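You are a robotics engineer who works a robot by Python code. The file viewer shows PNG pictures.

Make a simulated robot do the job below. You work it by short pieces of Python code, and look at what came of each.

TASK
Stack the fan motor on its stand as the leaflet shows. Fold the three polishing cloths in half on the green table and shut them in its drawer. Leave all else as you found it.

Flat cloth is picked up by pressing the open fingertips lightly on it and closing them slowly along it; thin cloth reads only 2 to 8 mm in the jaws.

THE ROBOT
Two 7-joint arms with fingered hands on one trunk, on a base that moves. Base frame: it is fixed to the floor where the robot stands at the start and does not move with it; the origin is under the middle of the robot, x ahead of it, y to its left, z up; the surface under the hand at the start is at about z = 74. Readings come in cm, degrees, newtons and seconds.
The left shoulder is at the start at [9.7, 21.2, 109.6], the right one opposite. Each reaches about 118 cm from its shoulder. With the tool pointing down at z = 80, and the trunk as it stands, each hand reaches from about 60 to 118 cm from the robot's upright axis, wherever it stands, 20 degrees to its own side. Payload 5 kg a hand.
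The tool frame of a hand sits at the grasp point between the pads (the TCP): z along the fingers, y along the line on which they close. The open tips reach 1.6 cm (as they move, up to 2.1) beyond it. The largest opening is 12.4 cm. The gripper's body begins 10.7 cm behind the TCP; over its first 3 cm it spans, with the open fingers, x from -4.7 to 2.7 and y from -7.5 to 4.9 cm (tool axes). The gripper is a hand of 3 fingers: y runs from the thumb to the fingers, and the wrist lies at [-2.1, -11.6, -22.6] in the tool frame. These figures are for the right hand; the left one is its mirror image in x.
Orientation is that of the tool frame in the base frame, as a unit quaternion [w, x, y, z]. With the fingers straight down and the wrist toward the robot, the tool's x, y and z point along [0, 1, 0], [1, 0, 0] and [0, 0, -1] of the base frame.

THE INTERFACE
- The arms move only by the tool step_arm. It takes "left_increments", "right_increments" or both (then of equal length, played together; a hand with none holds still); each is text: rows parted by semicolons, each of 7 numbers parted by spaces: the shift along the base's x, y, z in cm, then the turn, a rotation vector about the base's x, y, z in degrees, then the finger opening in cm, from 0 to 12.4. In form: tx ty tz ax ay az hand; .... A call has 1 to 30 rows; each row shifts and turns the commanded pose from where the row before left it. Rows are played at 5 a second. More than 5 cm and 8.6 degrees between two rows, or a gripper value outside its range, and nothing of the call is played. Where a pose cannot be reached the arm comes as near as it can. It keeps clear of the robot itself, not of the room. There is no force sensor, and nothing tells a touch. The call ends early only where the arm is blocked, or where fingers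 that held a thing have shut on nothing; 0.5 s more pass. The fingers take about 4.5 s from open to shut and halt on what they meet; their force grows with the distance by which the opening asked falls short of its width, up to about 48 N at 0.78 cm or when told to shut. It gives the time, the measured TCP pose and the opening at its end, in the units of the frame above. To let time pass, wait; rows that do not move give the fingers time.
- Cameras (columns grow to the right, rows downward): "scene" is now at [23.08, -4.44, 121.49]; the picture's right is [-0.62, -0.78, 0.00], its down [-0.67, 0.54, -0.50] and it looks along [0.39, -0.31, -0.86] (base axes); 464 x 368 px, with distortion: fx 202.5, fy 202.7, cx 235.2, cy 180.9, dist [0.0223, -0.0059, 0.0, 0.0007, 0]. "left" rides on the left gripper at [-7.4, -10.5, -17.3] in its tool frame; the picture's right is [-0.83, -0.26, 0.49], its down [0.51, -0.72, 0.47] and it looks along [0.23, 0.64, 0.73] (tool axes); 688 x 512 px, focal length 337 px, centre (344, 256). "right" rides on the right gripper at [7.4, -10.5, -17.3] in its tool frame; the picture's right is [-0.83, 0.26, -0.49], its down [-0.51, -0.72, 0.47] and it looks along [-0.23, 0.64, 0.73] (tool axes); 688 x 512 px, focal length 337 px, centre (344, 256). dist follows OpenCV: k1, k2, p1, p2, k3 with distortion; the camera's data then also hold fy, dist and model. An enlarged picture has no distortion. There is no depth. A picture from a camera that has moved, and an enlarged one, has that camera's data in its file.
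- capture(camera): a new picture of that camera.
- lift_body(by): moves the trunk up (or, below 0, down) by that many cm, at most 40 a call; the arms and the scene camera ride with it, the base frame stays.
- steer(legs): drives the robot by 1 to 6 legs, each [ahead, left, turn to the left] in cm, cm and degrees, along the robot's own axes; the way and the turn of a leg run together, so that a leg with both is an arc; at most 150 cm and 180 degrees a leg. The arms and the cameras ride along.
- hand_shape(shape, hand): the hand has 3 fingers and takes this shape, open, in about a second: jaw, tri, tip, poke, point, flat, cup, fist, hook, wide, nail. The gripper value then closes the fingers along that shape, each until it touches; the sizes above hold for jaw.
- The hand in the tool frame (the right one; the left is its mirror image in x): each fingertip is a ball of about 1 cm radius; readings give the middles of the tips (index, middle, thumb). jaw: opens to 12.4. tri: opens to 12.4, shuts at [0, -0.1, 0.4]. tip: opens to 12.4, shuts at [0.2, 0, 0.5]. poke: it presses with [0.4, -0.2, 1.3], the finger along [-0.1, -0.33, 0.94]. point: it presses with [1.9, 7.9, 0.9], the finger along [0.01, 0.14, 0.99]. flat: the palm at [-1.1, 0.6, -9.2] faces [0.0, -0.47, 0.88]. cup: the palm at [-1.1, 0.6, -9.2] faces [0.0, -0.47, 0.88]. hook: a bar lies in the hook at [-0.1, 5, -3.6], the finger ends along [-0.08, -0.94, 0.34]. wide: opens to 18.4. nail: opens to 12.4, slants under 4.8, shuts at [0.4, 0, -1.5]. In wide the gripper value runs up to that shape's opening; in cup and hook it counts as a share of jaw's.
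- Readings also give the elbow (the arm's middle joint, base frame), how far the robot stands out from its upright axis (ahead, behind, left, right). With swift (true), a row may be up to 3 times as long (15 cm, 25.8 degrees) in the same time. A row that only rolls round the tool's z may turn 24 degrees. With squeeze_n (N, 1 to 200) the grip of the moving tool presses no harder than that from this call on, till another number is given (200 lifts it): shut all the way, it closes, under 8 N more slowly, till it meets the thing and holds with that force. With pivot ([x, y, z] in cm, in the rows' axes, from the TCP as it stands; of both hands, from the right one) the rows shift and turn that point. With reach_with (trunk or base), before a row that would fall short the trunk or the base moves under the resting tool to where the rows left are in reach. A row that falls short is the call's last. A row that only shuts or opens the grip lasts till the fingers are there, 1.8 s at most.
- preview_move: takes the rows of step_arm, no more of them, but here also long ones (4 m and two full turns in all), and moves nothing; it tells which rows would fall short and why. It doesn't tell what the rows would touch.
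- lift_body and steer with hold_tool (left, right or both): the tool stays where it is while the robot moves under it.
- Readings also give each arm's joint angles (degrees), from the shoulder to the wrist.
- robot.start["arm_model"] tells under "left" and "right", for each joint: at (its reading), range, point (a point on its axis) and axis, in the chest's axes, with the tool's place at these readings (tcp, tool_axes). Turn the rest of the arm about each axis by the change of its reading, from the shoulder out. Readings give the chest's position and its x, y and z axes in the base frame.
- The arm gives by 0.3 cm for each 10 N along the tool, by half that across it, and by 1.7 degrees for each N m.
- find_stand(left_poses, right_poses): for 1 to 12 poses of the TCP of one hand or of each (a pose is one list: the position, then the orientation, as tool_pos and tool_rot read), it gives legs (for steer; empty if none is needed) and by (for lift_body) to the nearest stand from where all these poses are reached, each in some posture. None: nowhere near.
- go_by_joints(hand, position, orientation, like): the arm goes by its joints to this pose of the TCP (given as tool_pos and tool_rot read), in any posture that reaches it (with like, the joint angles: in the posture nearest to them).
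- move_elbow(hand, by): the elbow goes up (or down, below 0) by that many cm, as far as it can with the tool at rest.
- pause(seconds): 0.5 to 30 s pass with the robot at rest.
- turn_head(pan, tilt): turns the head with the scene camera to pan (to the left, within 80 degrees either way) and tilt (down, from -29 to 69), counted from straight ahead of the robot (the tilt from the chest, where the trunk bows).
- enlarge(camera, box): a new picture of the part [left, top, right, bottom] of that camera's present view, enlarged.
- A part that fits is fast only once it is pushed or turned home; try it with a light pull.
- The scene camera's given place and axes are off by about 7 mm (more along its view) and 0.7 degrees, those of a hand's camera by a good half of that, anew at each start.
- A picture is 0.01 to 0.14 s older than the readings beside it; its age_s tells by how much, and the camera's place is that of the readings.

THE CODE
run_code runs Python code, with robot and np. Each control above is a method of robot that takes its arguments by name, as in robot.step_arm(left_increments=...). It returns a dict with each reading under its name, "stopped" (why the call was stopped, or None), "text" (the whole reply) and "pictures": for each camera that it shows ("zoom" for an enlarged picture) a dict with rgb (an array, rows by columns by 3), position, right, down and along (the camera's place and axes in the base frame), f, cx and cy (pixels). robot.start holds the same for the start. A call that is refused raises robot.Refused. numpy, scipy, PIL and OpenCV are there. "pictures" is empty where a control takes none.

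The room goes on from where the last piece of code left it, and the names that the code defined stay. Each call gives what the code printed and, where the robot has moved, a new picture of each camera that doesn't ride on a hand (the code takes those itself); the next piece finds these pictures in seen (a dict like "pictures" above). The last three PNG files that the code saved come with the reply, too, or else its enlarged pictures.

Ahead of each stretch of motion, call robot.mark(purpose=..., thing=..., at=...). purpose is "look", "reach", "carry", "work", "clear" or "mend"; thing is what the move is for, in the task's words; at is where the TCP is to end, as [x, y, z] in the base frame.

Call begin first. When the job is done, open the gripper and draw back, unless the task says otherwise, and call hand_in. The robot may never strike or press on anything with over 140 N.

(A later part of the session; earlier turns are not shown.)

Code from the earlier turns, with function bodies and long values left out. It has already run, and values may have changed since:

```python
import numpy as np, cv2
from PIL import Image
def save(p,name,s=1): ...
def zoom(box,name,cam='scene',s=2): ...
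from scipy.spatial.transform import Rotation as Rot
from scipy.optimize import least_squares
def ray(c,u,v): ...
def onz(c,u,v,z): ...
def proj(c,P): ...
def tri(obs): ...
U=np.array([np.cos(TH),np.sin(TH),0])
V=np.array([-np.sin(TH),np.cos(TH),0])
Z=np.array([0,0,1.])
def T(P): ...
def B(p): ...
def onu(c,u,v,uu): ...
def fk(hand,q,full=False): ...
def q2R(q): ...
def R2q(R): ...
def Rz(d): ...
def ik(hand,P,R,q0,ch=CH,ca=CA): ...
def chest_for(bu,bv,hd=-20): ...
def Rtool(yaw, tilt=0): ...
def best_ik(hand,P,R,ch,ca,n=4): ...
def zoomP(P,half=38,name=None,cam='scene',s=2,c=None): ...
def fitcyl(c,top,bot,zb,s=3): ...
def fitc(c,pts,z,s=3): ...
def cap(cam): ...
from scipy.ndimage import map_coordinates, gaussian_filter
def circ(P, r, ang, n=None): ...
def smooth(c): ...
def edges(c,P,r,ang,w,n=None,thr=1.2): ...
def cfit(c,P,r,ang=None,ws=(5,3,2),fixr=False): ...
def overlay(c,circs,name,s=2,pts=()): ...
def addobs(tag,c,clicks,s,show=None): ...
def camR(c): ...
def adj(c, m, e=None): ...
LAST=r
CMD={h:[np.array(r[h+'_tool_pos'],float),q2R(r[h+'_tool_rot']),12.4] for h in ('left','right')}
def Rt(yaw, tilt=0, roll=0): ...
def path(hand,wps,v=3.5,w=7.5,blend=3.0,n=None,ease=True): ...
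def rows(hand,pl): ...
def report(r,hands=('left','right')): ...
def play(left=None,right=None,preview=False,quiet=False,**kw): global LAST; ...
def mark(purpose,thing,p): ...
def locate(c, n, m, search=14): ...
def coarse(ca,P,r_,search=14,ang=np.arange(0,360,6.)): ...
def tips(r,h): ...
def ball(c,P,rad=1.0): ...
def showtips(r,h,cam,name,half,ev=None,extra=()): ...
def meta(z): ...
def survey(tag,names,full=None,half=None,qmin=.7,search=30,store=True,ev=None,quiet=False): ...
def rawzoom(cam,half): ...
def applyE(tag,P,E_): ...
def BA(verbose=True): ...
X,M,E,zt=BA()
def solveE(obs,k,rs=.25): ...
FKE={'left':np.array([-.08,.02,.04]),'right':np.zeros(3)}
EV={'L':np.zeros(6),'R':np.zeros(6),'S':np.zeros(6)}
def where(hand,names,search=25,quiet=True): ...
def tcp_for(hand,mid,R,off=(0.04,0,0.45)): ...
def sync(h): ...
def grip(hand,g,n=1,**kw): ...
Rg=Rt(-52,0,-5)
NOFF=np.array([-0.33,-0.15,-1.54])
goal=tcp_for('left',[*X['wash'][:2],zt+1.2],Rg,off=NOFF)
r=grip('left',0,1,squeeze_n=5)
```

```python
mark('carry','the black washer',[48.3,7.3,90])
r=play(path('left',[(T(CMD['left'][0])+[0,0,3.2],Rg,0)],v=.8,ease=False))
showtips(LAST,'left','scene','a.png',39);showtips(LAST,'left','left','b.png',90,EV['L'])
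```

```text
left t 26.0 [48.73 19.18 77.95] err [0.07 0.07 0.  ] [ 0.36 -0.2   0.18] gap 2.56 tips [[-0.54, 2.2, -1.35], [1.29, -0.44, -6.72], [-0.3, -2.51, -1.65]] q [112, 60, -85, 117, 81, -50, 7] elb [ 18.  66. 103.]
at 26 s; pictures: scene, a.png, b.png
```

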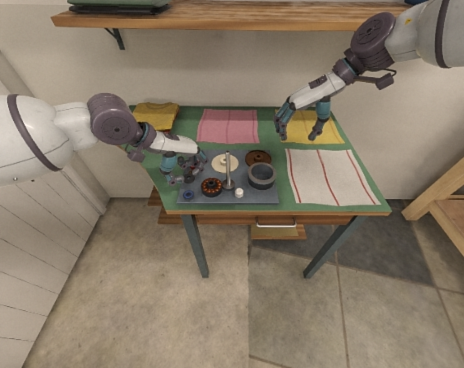

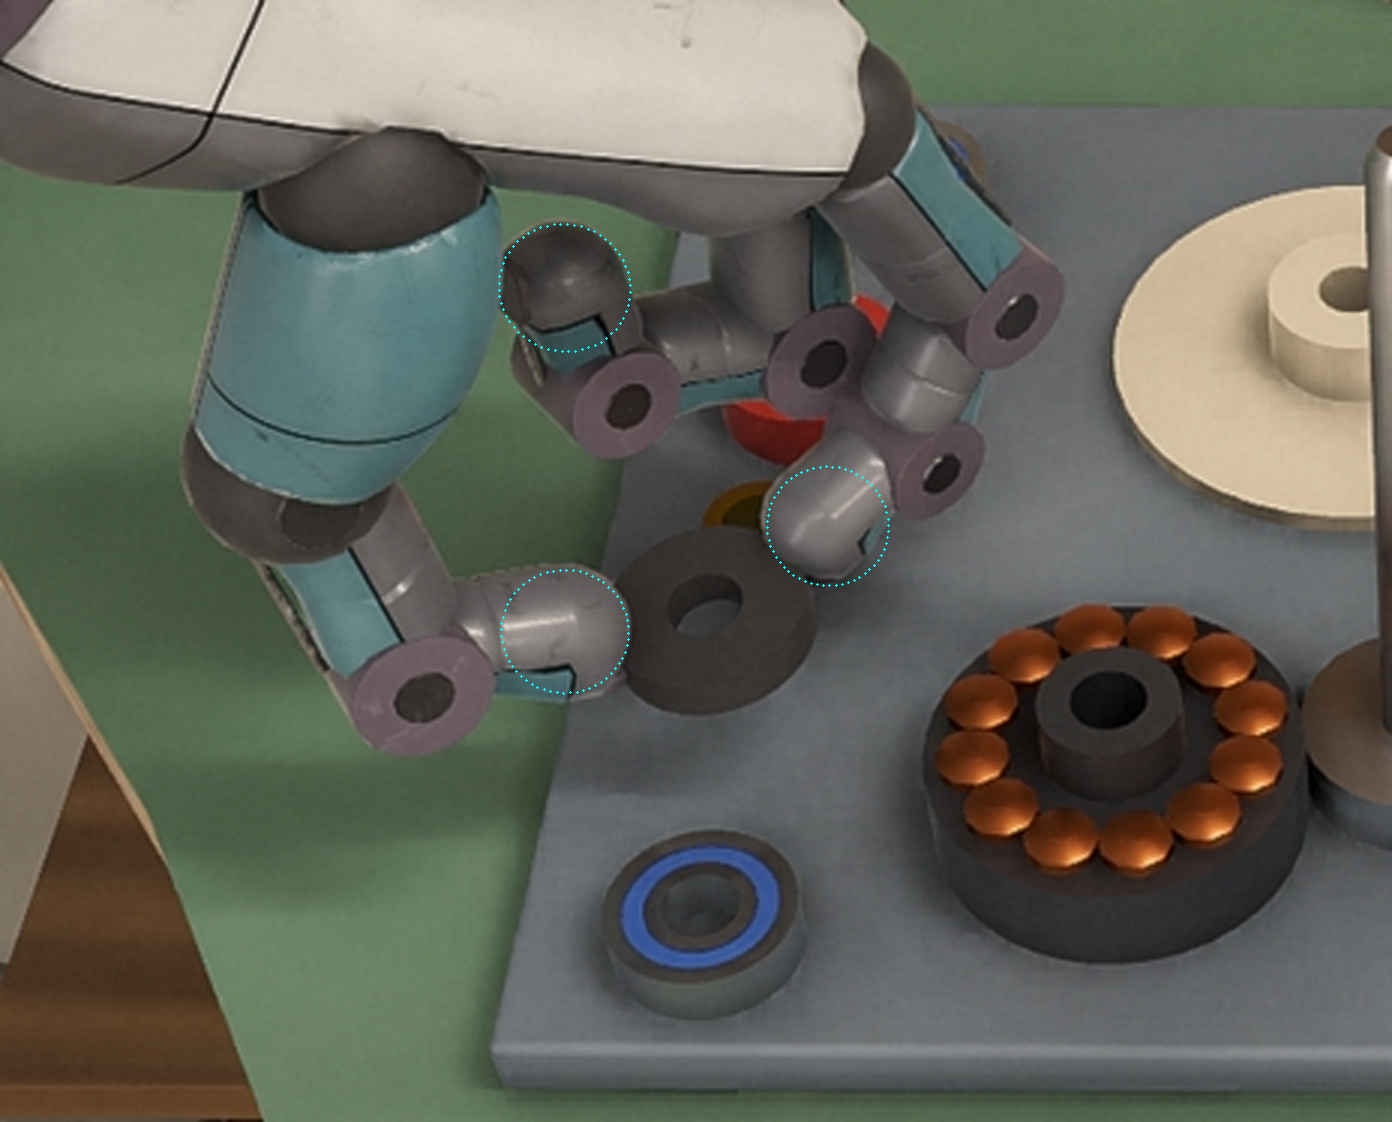

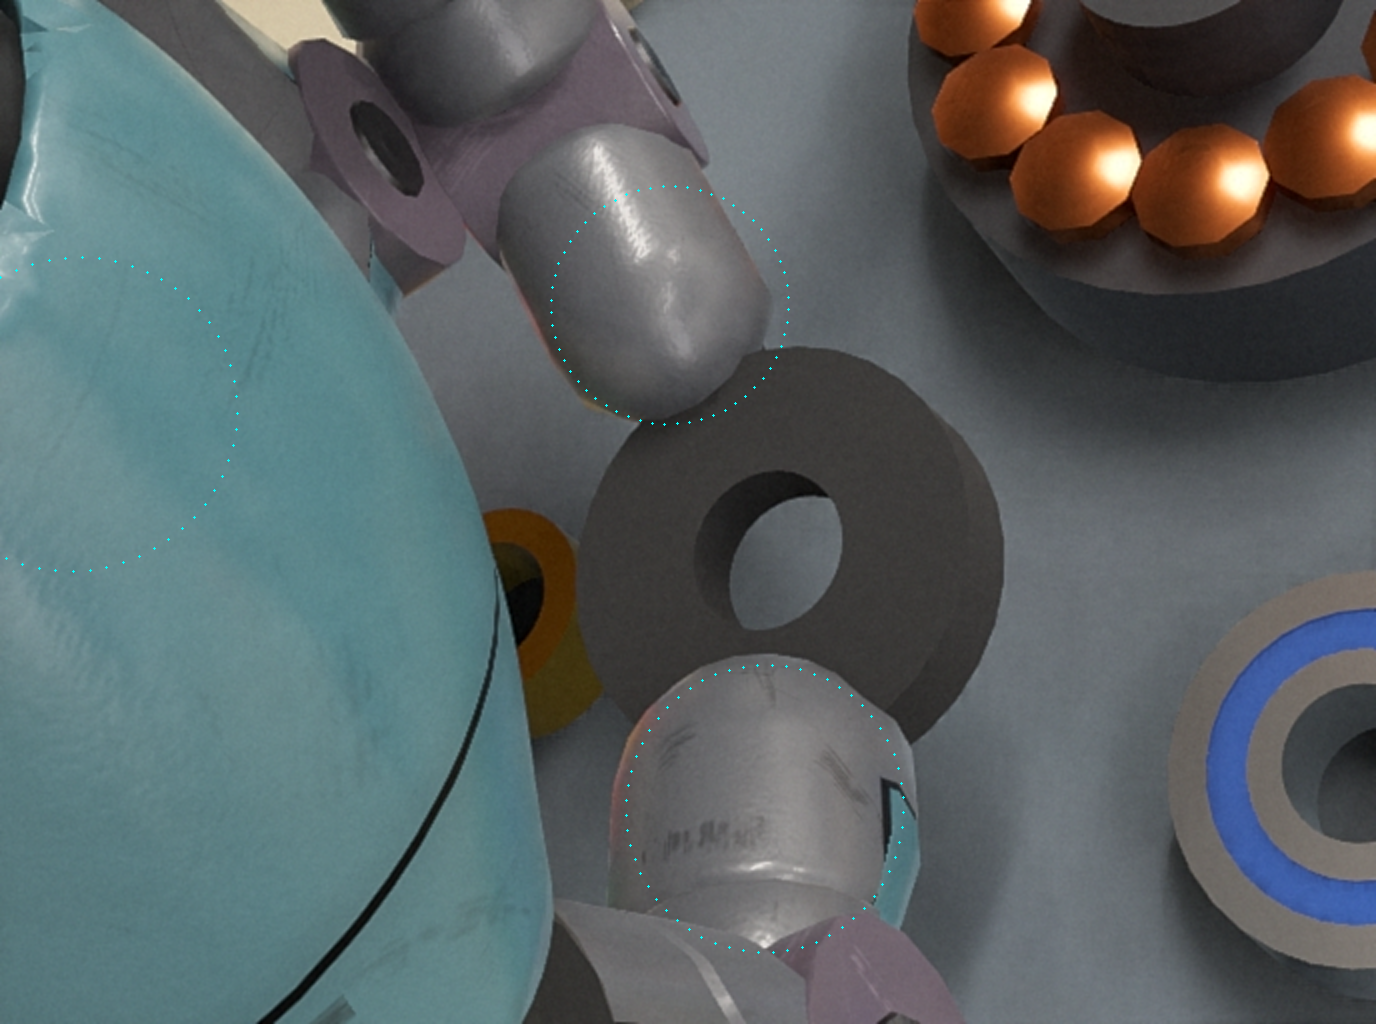

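```python
MOD=dict(
 wash=dict(h=.78,c=[(0,1.69,'t'),(0,.635,'t'),(-.78,1.69,'o'),(-.78,.635,'i')]),
 b=dict(h=.97,c=[(0,1.58,'t'),(0,1.262,'t'),(0,.945,'t'),(0,.635,'t'),(-.97,1.58,'o')]),
 brass=dict(h=.97,c=[(0,.99,'t'),(0,.635,'t'),(-.97,.99,'o')]),
 red=dict(h=1.17,c=[(0,1.79,'t'),(0,.635,'t'),(-1.17,1.79,'o')]),
 brown=dict(h=1.76,c=[(0,1.59,'t'),(0,.632,'t'),(-1.06,4.58,'t'),(-1.06,4.3,'t'),(-1.76,4.58,'o')]),
 cream=dict(h=1.7,c=[(0,1.59,'t'),(0,.632,'t'),(-1.34,4.585,'t'),(-1.7,4.585,'o')]),
 ring=dict(h=4.33,c=[(0,4.2,'t'),(0,3.312,'t'),(-4.33,4.2,'o')]),
 rotor=dict(h=2.98,c=[(0,1.19,'t'),(0,.635,'t'),(-1.19,3.18,'t'),(-2.98,3.18,'o')]),
 cap=dict(h=1.98,c=[(0,.795,'t'),(-.39,1.2,'o'),(-1.98,1.2,'o')]))
def nrm(t): 
    n=Z+t[0]*U+t[1]*V; return n/np.linalg.norm(n)
def visang(c,P,n,cr):
    dz,rad,ty=cr; a=np.arange(0,360,5.)
    if ty=='t': return a
    Q=circ(P+dz*n,rad,a,n); rd=(Q-(P+dz*n))/rad; vw=c['position']-Q; vw/=np.linalg.norm(vw,axis=1)[:,None]
    d=(rd*vw).sum(1)
    if ty=='o': return a[d>0.08]
    k=-dz/(vw@n); top=Q+vw*k[:,None]
    return a[np.linalg.norm(top-P,axis=1)<rad*.97]
def pfit(cams,mod,P,t=(0,0),ws=(14,8,4,2.5,2),prior=None,tsig=.15,verbose=True):
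    x=np.r_[P,t].astype(float); x0=x.copy()
    for w in ws:
        D=[];tot=[0]*len(cams)
        for ci,c in enumerate(cams):
            n=nrm(x[3:]); sc=c['f']/((x[:3]-c['position'])@c['along'])  # px per cm
            for cr in mod['c']:
                a=visang(c,x[:3],n,cr); tot[ci]+=len(a)
                if len(a)<3: continue
                e,idx,nn=edges(c,x[:3]+cr[0]*n,cr[1],a,max(2,w*sc/70),n,thr=1.0)
                if len(idx): D.append((ci,cr,a[idx],e,nn))
        def f(x):
            n=nrm(x[3:]); res=[((proj(cams[ci],circ(x[:3]+cr[0]*n,cr[1],a,n))-e)*nn).sum(1) for ci,cr,a,e,nn in D]
            return np.r_[np.concatenate(res),(x[3:]-x0[3:])/tsig,(x[:3]-x0[:3])/1.0]
        s=least_squares(f,x,loss='cauchy',f_scale=max(.5,w/5)); x=s.x
    ci_=np.concatenate([[d[0]]*len(d[2]) for d in D]); ok=np.abs(s.fun[:len(ci_)])<1.0
    if verbose: print('fit top',T(x[:3]),'tilt deg',np.degrees(x[3:]),'inl',[round(float(ok[ci_==i].sum()/max(tot[i],1)),2) for i in range(len(cams))])
    return x[:3],nrm(x[3:]),x[3:]
def views(P,camlist,half=None):
    out=[]
    for cam in camlist:
        k=cam[0].upper(); f=adj(cap(cam),M[k],EV[k])
        hw=max(39 if cam=='scene' else 58,(half or 2.6)*1.4*f['f']/((P-f['position'])@f['along']))
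        out.append(adj(zoomP(P,hw,None,cam,c=f),M[k],EV[k]))
    return out
def showfit(cams,mod,P,n,extra=()):
    ims=[]
    for c in cams:
        s=2 if c['rgb'].shape[1]<500 else 1.4
        im=cv2.resize(c['rgb'].astype(np.uint8),None,fx=s,fy=s,interpolation=cv2.INTER_CUBIC)
        for cr in mod['c']:
            for q in proj(c,circ(P+cr[0]*n,cr[1],visang(c,P,n,cr),n))*s: cv2.circle(im,(int(q[0]),int(q[1])),1,(0,255,255),-1)
        for (Pe,re) in [(B(X['tip']),.39)]+list(extra):
            for q in proj(c,circ(Pe,re,np.arange(0,360,15.)))*s: cv2.circle(im,(int(q[0]),int(q[1])),1,(255,0,255),-1)
        ims.append(im)
    for im,nm in zip(ims,['a.png','b.png','c.png']): Image.fromarray(im).save(nm)
def truetool(h):
    k=h[0].upper(); e=EV[k]; P=np.array(LAST[h+'_tool_pos'])
    return P+B(FKE[h]),Rot.from_rotvec(np.radians(e[3:])).as_matrix()@q2R(LAST[h+'_tool_rot'])
HELD={}
def inhand(h,P,n):
    Pt,Rt_=truetool(h); HELD[h]=(Rt_.T@(P-Pt),Rt_.T@n); print('in hand',HELD[h])
def heldpose(h):
    Pt,Rt_=truetool(h); return Pt+Rt_@HELD[h][0],Rt_@HELD[h][1]
EV['R']=E['R5']
where('left',['b1','rotor','foot','tip','cap','ring'])
P0=B([48.42,19.15,76.06+3.15])
vs=views(P0,['left','scene'])
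P,n,t=pfit(vs,MOD['wash'],P0); showfit(vs,MOD['wash'],P,n); inhand('left',P,n)
```

```text
left seen ['b1', 'rotor', 'tip', 'cap', 'ring'] rms 0.03 true-reckoned [-0.08  0.04  0.09] rot [ 0.13 -0.03 -0.01]
fit top [48.29 19.12 79.35] tilt deg [8.04 6.57] inl [0.38, 0.32]
in hand (array([-0.45, -0.14, -1.28]), array([ 0.1 , -0.01, -0.99]))
at 26 s; pictures: a.png, b.png
```

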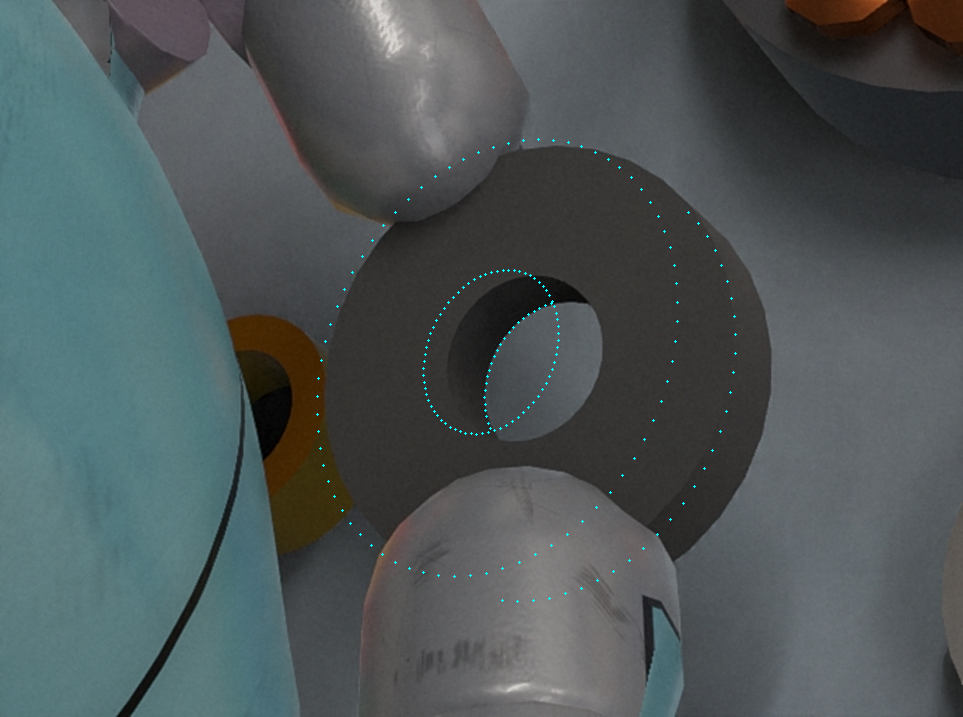

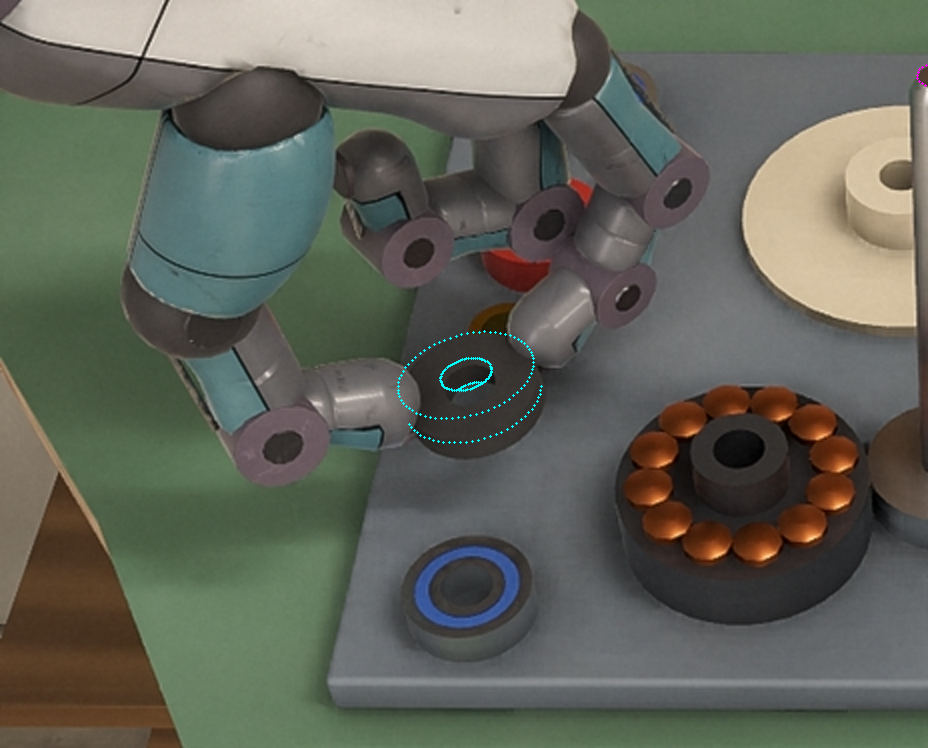

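```python
def grads(c,sig):
    key='_g%.1f'%sig
    if key not in c:
        gy,gx=np.gradient(gaussian_filter(smooth(c),(sig,sig,0)),axis=(0,1)); c[key]=(gx*(1+sig),gy*(1+sig))
    return c[key]
def gsearch(cams,mod,P,t=(0,0),span=.5,step=.05,k=4):
    g=np.arange(-span,span+1e-6,step); D=np.stack(np.meshgrid(g,g,g,indexing='ij'),-1).reshape(-1,3); n=nrm(t); tot=0
    for c in cams:
        sc=c['f']/((P-c['position'])@c['along']); gx,gy=grads(c,round(max(.7,sc*step*.4),1)); H,W=gx.shape[:2]
        ps=[];ts=[]
        for cr in mod['c']:
            a=visang(c,P,n,cr)[::2]
            if len(a)==0: continue
            Q=circ(P+cr[0]*n,cr[1],a,n); tt=proj(c,circ(P+cr[0]*n,cr[1],a+.5,n))-proj(c,Q); ps.append(Q); ts.append(tt/np.linalg.norm(tt,axis=1)[:,None])
        Q=np.concatenate(ps);tt=np.concatenate(ts); s=0
        for q,t_ in zip(Q,tt):
            uv=proj(c,q+D); xi=np.clip(uv[:,0].astype(int),0,W-1); yi=np.clip(uv[:,1].astype(int),0,H-1)
            s=s+np.sqrt(np.minimum(np.linalg.norm(gx[yi,xi]*t_[1]-gy[yi,xi]*t_[0],axis=1),10))
        tot=tot+s/len(Q)
    out=[]
    for i in np.argsort(-tot)[:400]:
        if all(np.linalg.norm(D[i]-o)>.12 for o in out): out.append(D[i])
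        if len(out)==k: break
    return [P+o for o in out]
_pfit=pfit
def score(cams,mod,P,n):
    s=[]
    for c in cams:
        a_=0;b_=0
        for cr in mod['c']:
            a=visang(c,P,n,cr); b_+=len(a)
            if len(a)<3: continue
            e,idx,nn=edges(c,P+cr[0]*n,cr[1],a,2,n,thr=1.0)
            if len(idx): a_+=(np.abs(((proj(c,circ(P+cr[0]*n,cr[1],a[idx],n))-e)*nn).sum(1))<.9).sum()
        s.append(a_/max(b_,1))
    return np.array(s)
def gfit(cams,mod,P,t=(0,0),span=.5,tilts=None):
    best=None
    for t_ in (tilts or [t]):
        for P1 in gsearch(cams,mod,P,t_,span,step=max(.05,span/10),k=3):
            P2,n2,t2=pfit(cams,mod,P1,t_,ws=(8,5,3,2,2),verbose=False); s=score(cams,mod,P2,n2)
            if best is None or s.sum()>best[0].sum(): best=(s,P2,n2,t2)
    s,P,n,t=best; print('fit top',T(P),'tilt deg',np.degrees(t),'inl',s); return P,n,t
P,n,t=gfit(vs,MOD['wash'],P0); showfit(vs,MOD['wash'],P,n); inhand('left',P,n)
```

```text
fit top [48.13 19.04 79.13] tilt deg [-5.27  5.33] inl [0.49 0.78]
in hand (array([-0.6 , -0.18, -1.05]), array([-0.09, -0.13, -0.99]))
at 26 s; pictures: a.png, b.png
```

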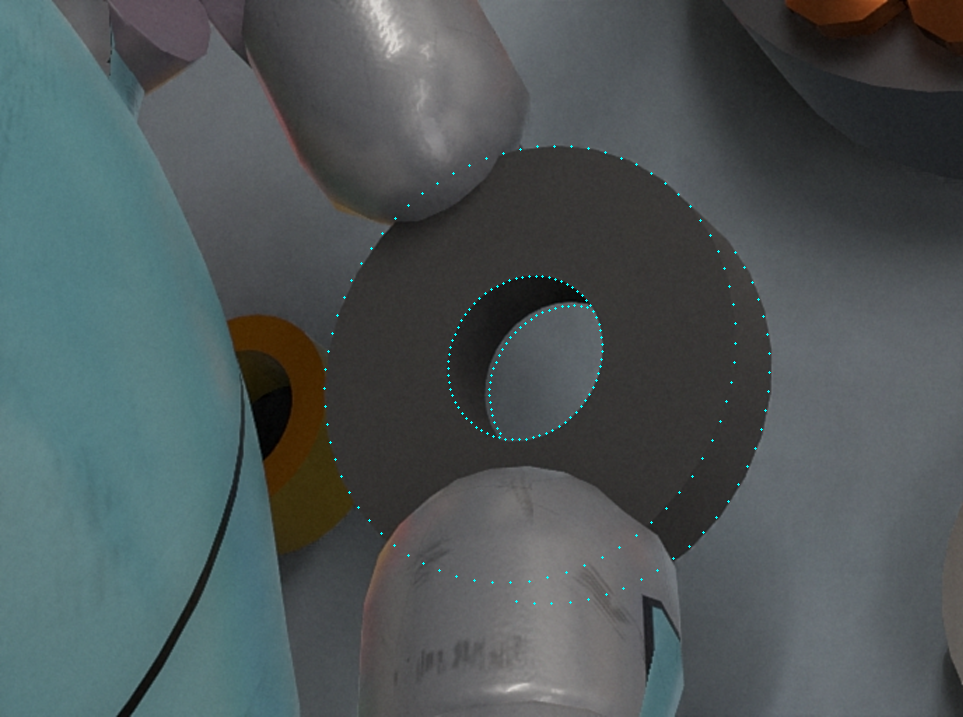

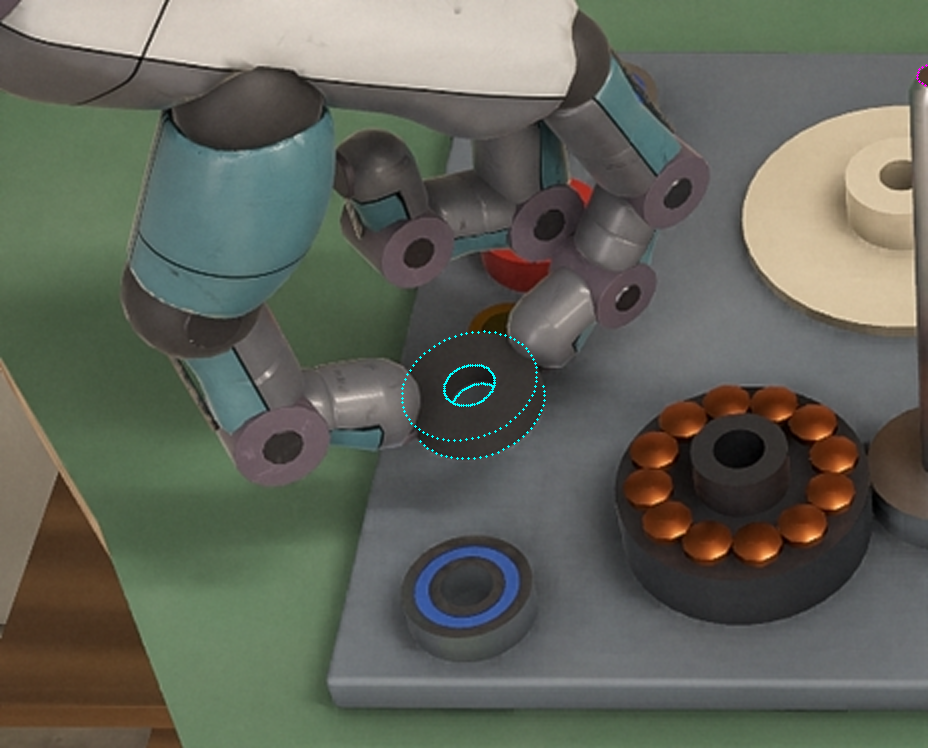

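```python
def pose_for(h,top,yawadd=0):
    # commanded pose (table pos, R) that puts the held part's top centre at `top` (table), axis upright
    Pt,Rt_=truetool(h); n=Rt_@HELD[h][1]; ax=np.cross(n,Z); 
    dR=Rz(yawadd)@Rot.from_rotvec(ax/max(np.linalg.norm(ax),1e-9)*np.arcsin(np.linalg.norm(ax))).as_matrix()
    Pn=B(top)-dR@Rt_@HELD[h][0]
    return T(CMD[h][0]+(Pn-Pt)),dR@CMD[h][1]
TIP=X['tip'].copy()
p_,R_=pose_for('left',TIP+[0,0,.78+.6])
mark('carry','the black washer',p_)
r=play(path('left',[([p_[0],17,p_[2]+1.5],None,0),(p_+[0,2,1.2],R_,0),(p_,R_,0)],v=3,blend=2))
where('left',['b1','rotor','foot','cap','ring','brown'])
P0,n0=heldpose('left'); print(T(P0),T(n0))
vs=views(P0-[0,0,.5],['left','scene','right'])
P,n,t=gfit(vs,MOD['wash'],P0,T(n0)[:2],span=.3); showfit(vs,MOD['wash'],P,n); inhand('left',P,n)
```

```text
left t 28.3 [48.51  7.5  89.42] err [-0.04  0.02 -0.  ] [0.12 0.11 0.14] gap 2.56 tips [[-0.54, 2.2, -1.35], [1.29, -0.44, -6.72], [-0.3, -2.51, -1.65]] q [124, 44, -83, 114, 86, -66, 21] elb [ 28.  57. 109.]
left seen ['rotor', 'foot', 'cap', 'ring'] rms 0.06 true-reckoned [0.01 0.06 0.02] rot [ 0.04 -0.03  0.03]
[48.11  7.29 90.56] [0.01 0.01 1.  ]
fit top [48.1   7.29 90.62] tilt deg [ 1.44 -0.23] inl [0.56 0.75 0.67]
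in hand (array([-0.62, -0.21, -1.1 ]), array([-0.08, -0.11, -0.99]))
at 28 s; pictures: scene, a.png, b.png, c.png
```

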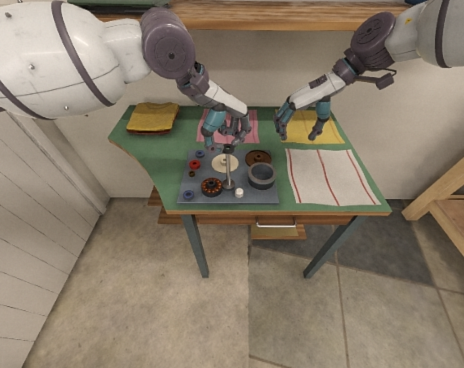

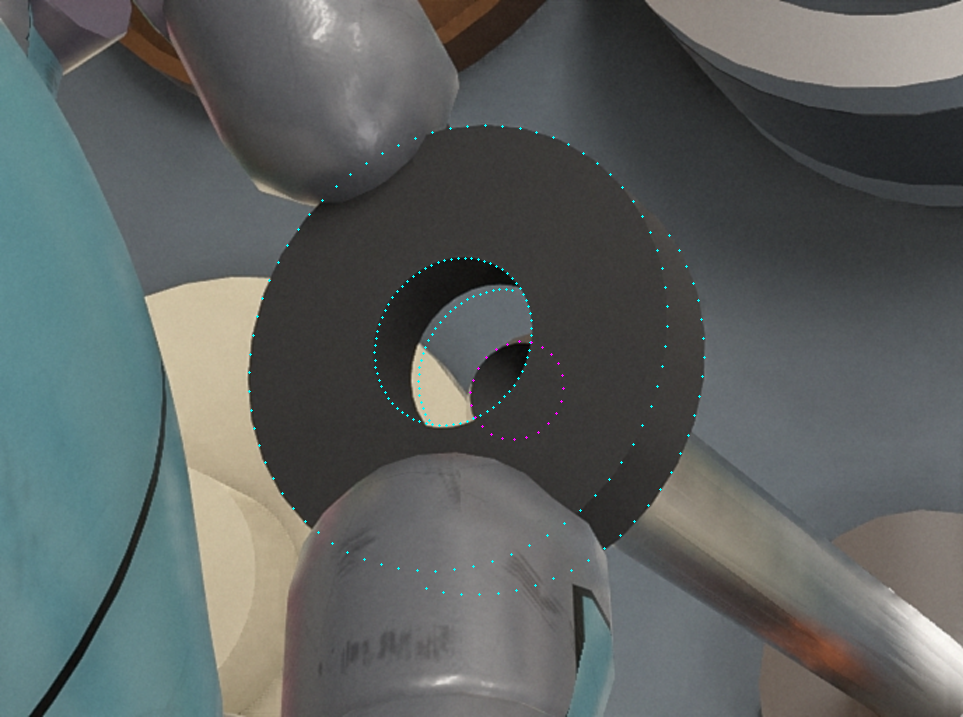

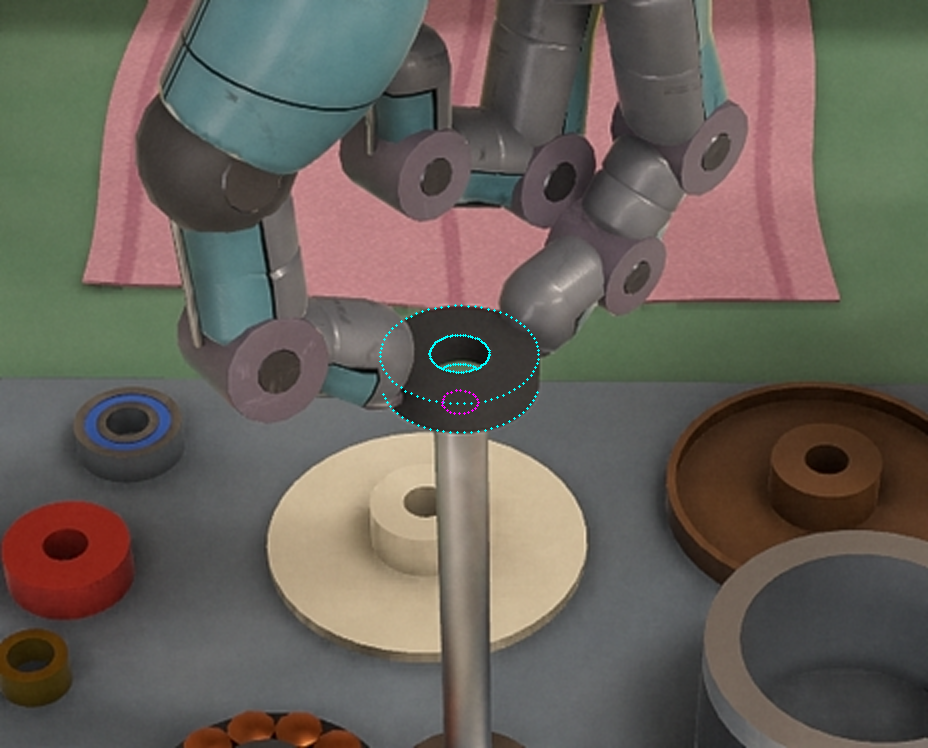

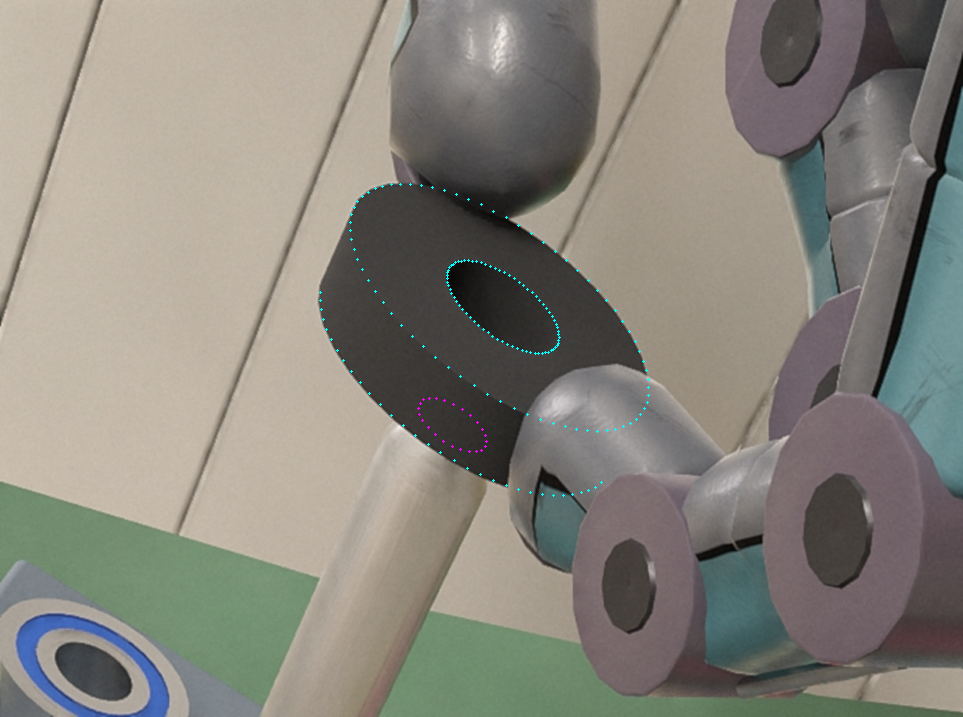

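```python
p_,R_=pose_for('left',TIP+[0,0,-1.0])
mark('carry','the black washer',p_-[0,0,7])
r=play(path('left',[(p_,R_,0)],v=.6,ease=False))
where('left',['b1','rotor','foot','cap','ring','brown'])
P0,n0=heldpose('left'); print(T(P0),T(n0))
vs=views(P0,['left','scene','right'],half=4)
P,n,t=gfit(vs,MOD['wash'],P0,T(n0)[:2],span=.3); showfit(vs,MOD['wash'],P,n); inhand('left',P,n)
```

```text
left t 29.5 [48.62  7.46 87.02] err [ 0.01 -0.03 -0.05] [0.35 0.11 0.1 ] gap 2.56 tips [[-0.54, 2.2, -1.35], [1.29, -0.44, -6.72], [-0.3, -2.51, -1.65]] q [122, 44, -84, 115, 82, -64, 22] elb [ 28.  57. 107.]
left seen ['rotor', 'foot', 'cap', 'ring'] rms 0.07 true-reckoned [-0.01  0.06  0.04] rot [ 0.05 -0.02  0.  ]
[48.15  7.25 88.22] [ 0. -0.  1.]
fit top [48.15  7.26 88.18] tilt deg [ 0.23 -0.22] inl [0.6  0.54 0.62]
in hand (array([-0.61, -0.21, -1.06]), array([-0.08, -0.11, -0.99]))
at 30 s; pictures: scene, a.png, b.png, c.png
```

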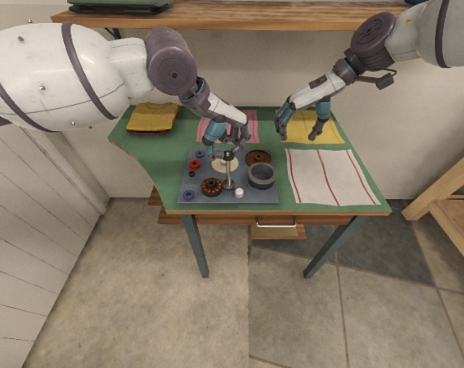

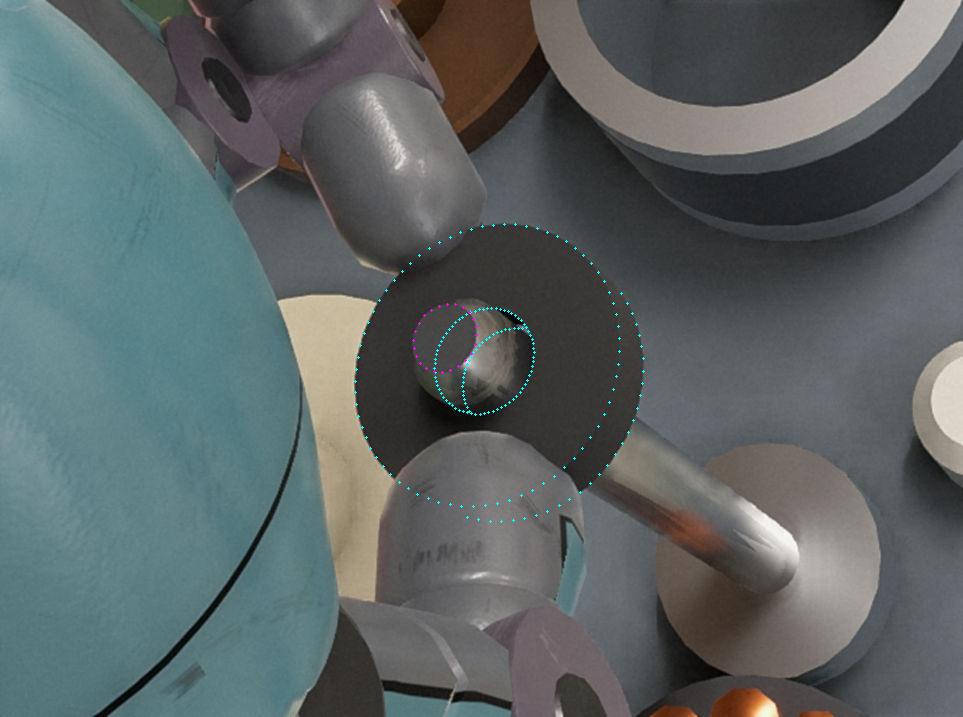

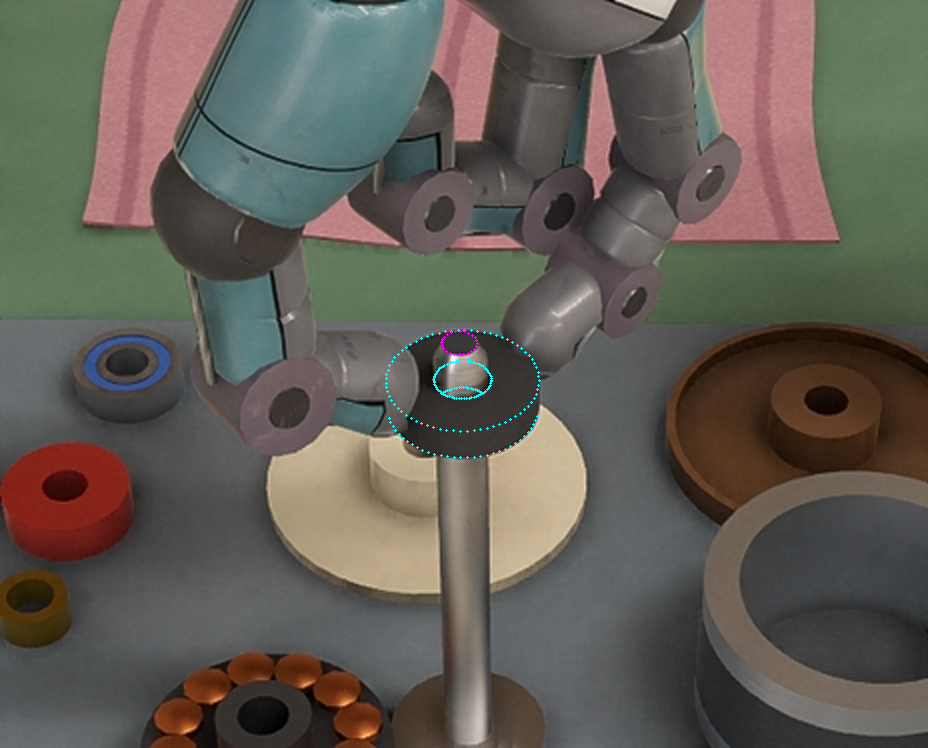

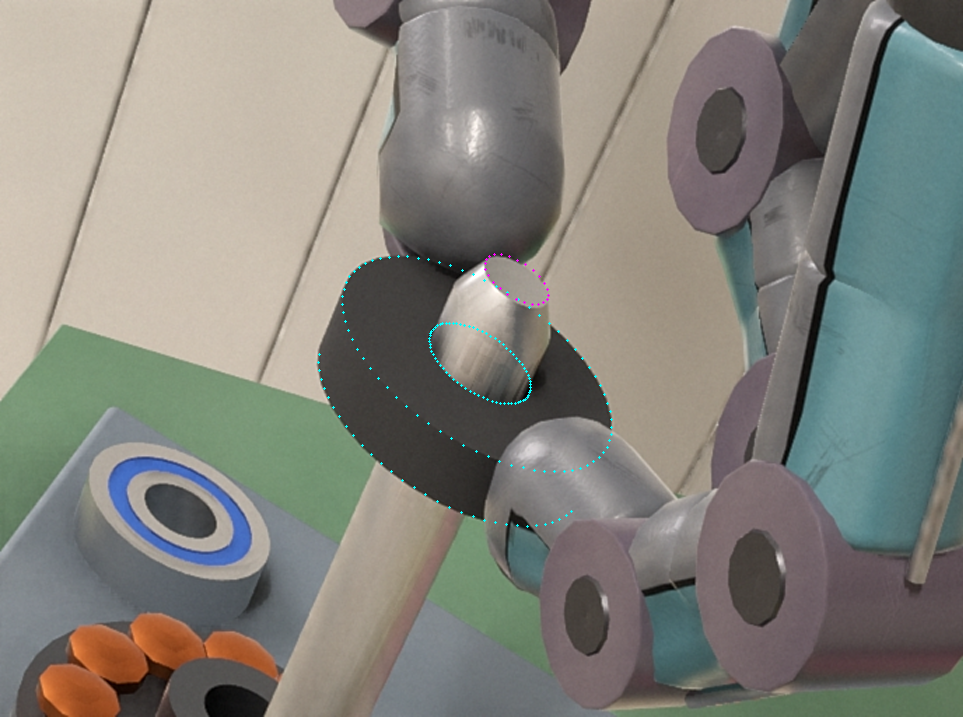

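```python
p_,R_=pose_for('left',TIP+[0.04,0,-7.8])
r=play(path('left',[(p_,R_,0)],v=1.4))
vs=views(B(TIP-[0,0,4]),['left','scene','right'],half=7)
P0,n0=heldpose('left'); showfit(vs,MOD['wash'],P0,n0)
```

```text
left t 31.1 [48.63  7.49 80.35] err [ 0.   -0.04  0.01] [ 0.13 -0.04  0.12] gap 2.56 tips [[-0.54, 2.2, -1.35], [1.29, -0.44, -6.72], [-0.3, -2.51, -1.65]] q [117, 44, -87, 115, 76, -59, 22] elb [ 28.  57. 104.]
at 31 s; pictures: scene, a.png, b.png, c.png
```

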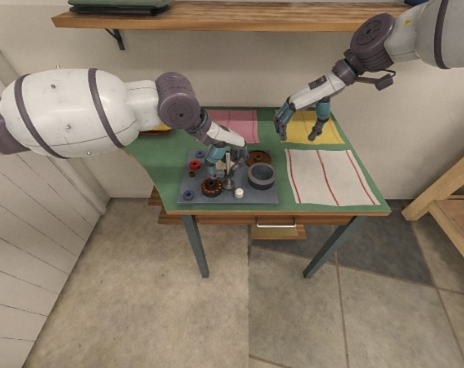

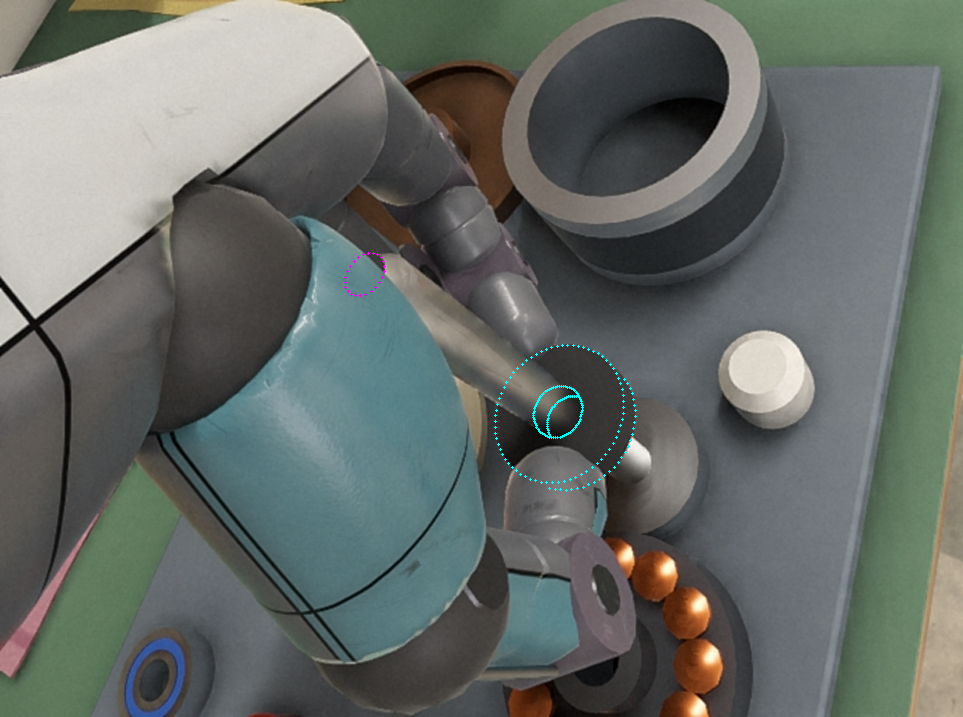

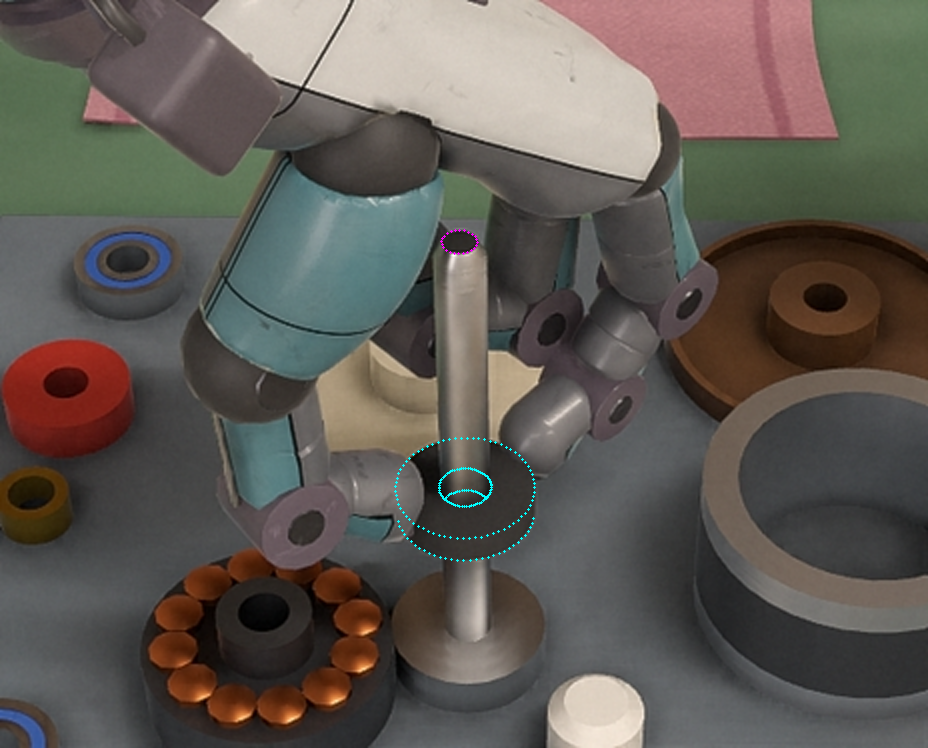

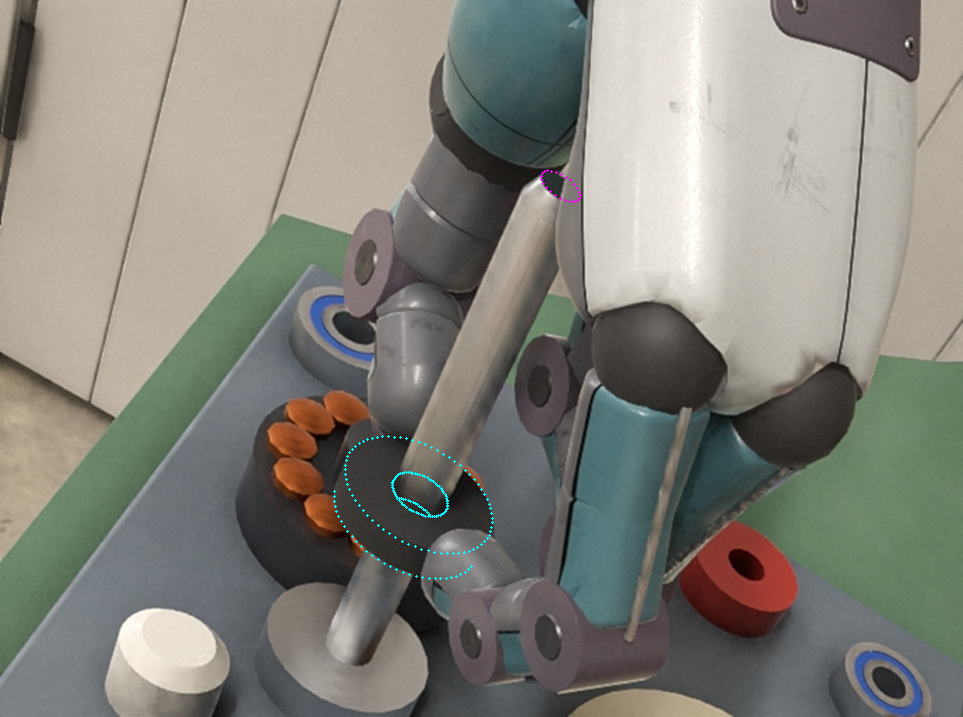

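```python
r=play(path('left',[(T(CMD['left'][0])-[0,0,1.0],None,0)],v=1,ease=False),quiet=True)
mark('clear','the black washer',T(CMD['left'][0])+[0,0,10])
r=grip('left',4.3,1)
Rg=Rt(-20,0,-4)
FKE['left']=np.array([-.08,.04,.09])
goal=tcp_for('left',[*X['b1'][:2],zt+1.2],Rg,off=NOFF)
p0=T(CMD['left'][0])
r=play(path('left',[(p0+[0,0,6],None,4.3)],v=3,ease=False)[:2],quiet=True) if False else None
mark('reach','the first bearing',goal)
r=play(path('left',[(p0+[0,0,12.3],None,4.3),([46,15,91],Rt(-35,0,-4),4.3),(goal+[0,0,7],Rg,4.3),(goal+[0,0,1.8],Rg,4.3)],v=3.5,blend=1.5))
where('left',['b1','rotor','tip','cap','brass'])
showtips(LAST,'left','scene','a.png',45);showtips(LAST,'left','left','b.png',110,EV['L'])
z=zoomP(B(TIP-[0,0,11]),58,'c.png','right')
```

```text
left t 33.3 [48.64  7.5  79.34] err [ 0.01 -0.04  0.  ] [ 0.03 -0.09  0.13] gap 4.25 tips [[-0.23, 3.24, -1.42], [1.33, -0.46, -5.71], [-0.25, -3.31, -1.56]] q [116, 44, -87, 115, 76, -59, 22] elb [ 28.  57. 104.]
left t 36.2 [44.37 19.12 76.69] err [0.01 0.06 0.05] [ 0.03  0.09 -0.05] gap 4.25 tips [[-0.23, 3.24, -1.42], [1.33, -0.46, -5.71], [-0.25, -3.31, -1.56]] q [111, 61, -88, 132, 48, -61, 60] elb [ 16.  67. 103.]
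left seen ['b1', 'rotor', 'cap'] rms 0.14 true-reckoned [0.01 0.06 0.06] rot [ 0.08 -0.04  0.03]
at 36 s; pictures: scene, a.png, b.png, c.png
```

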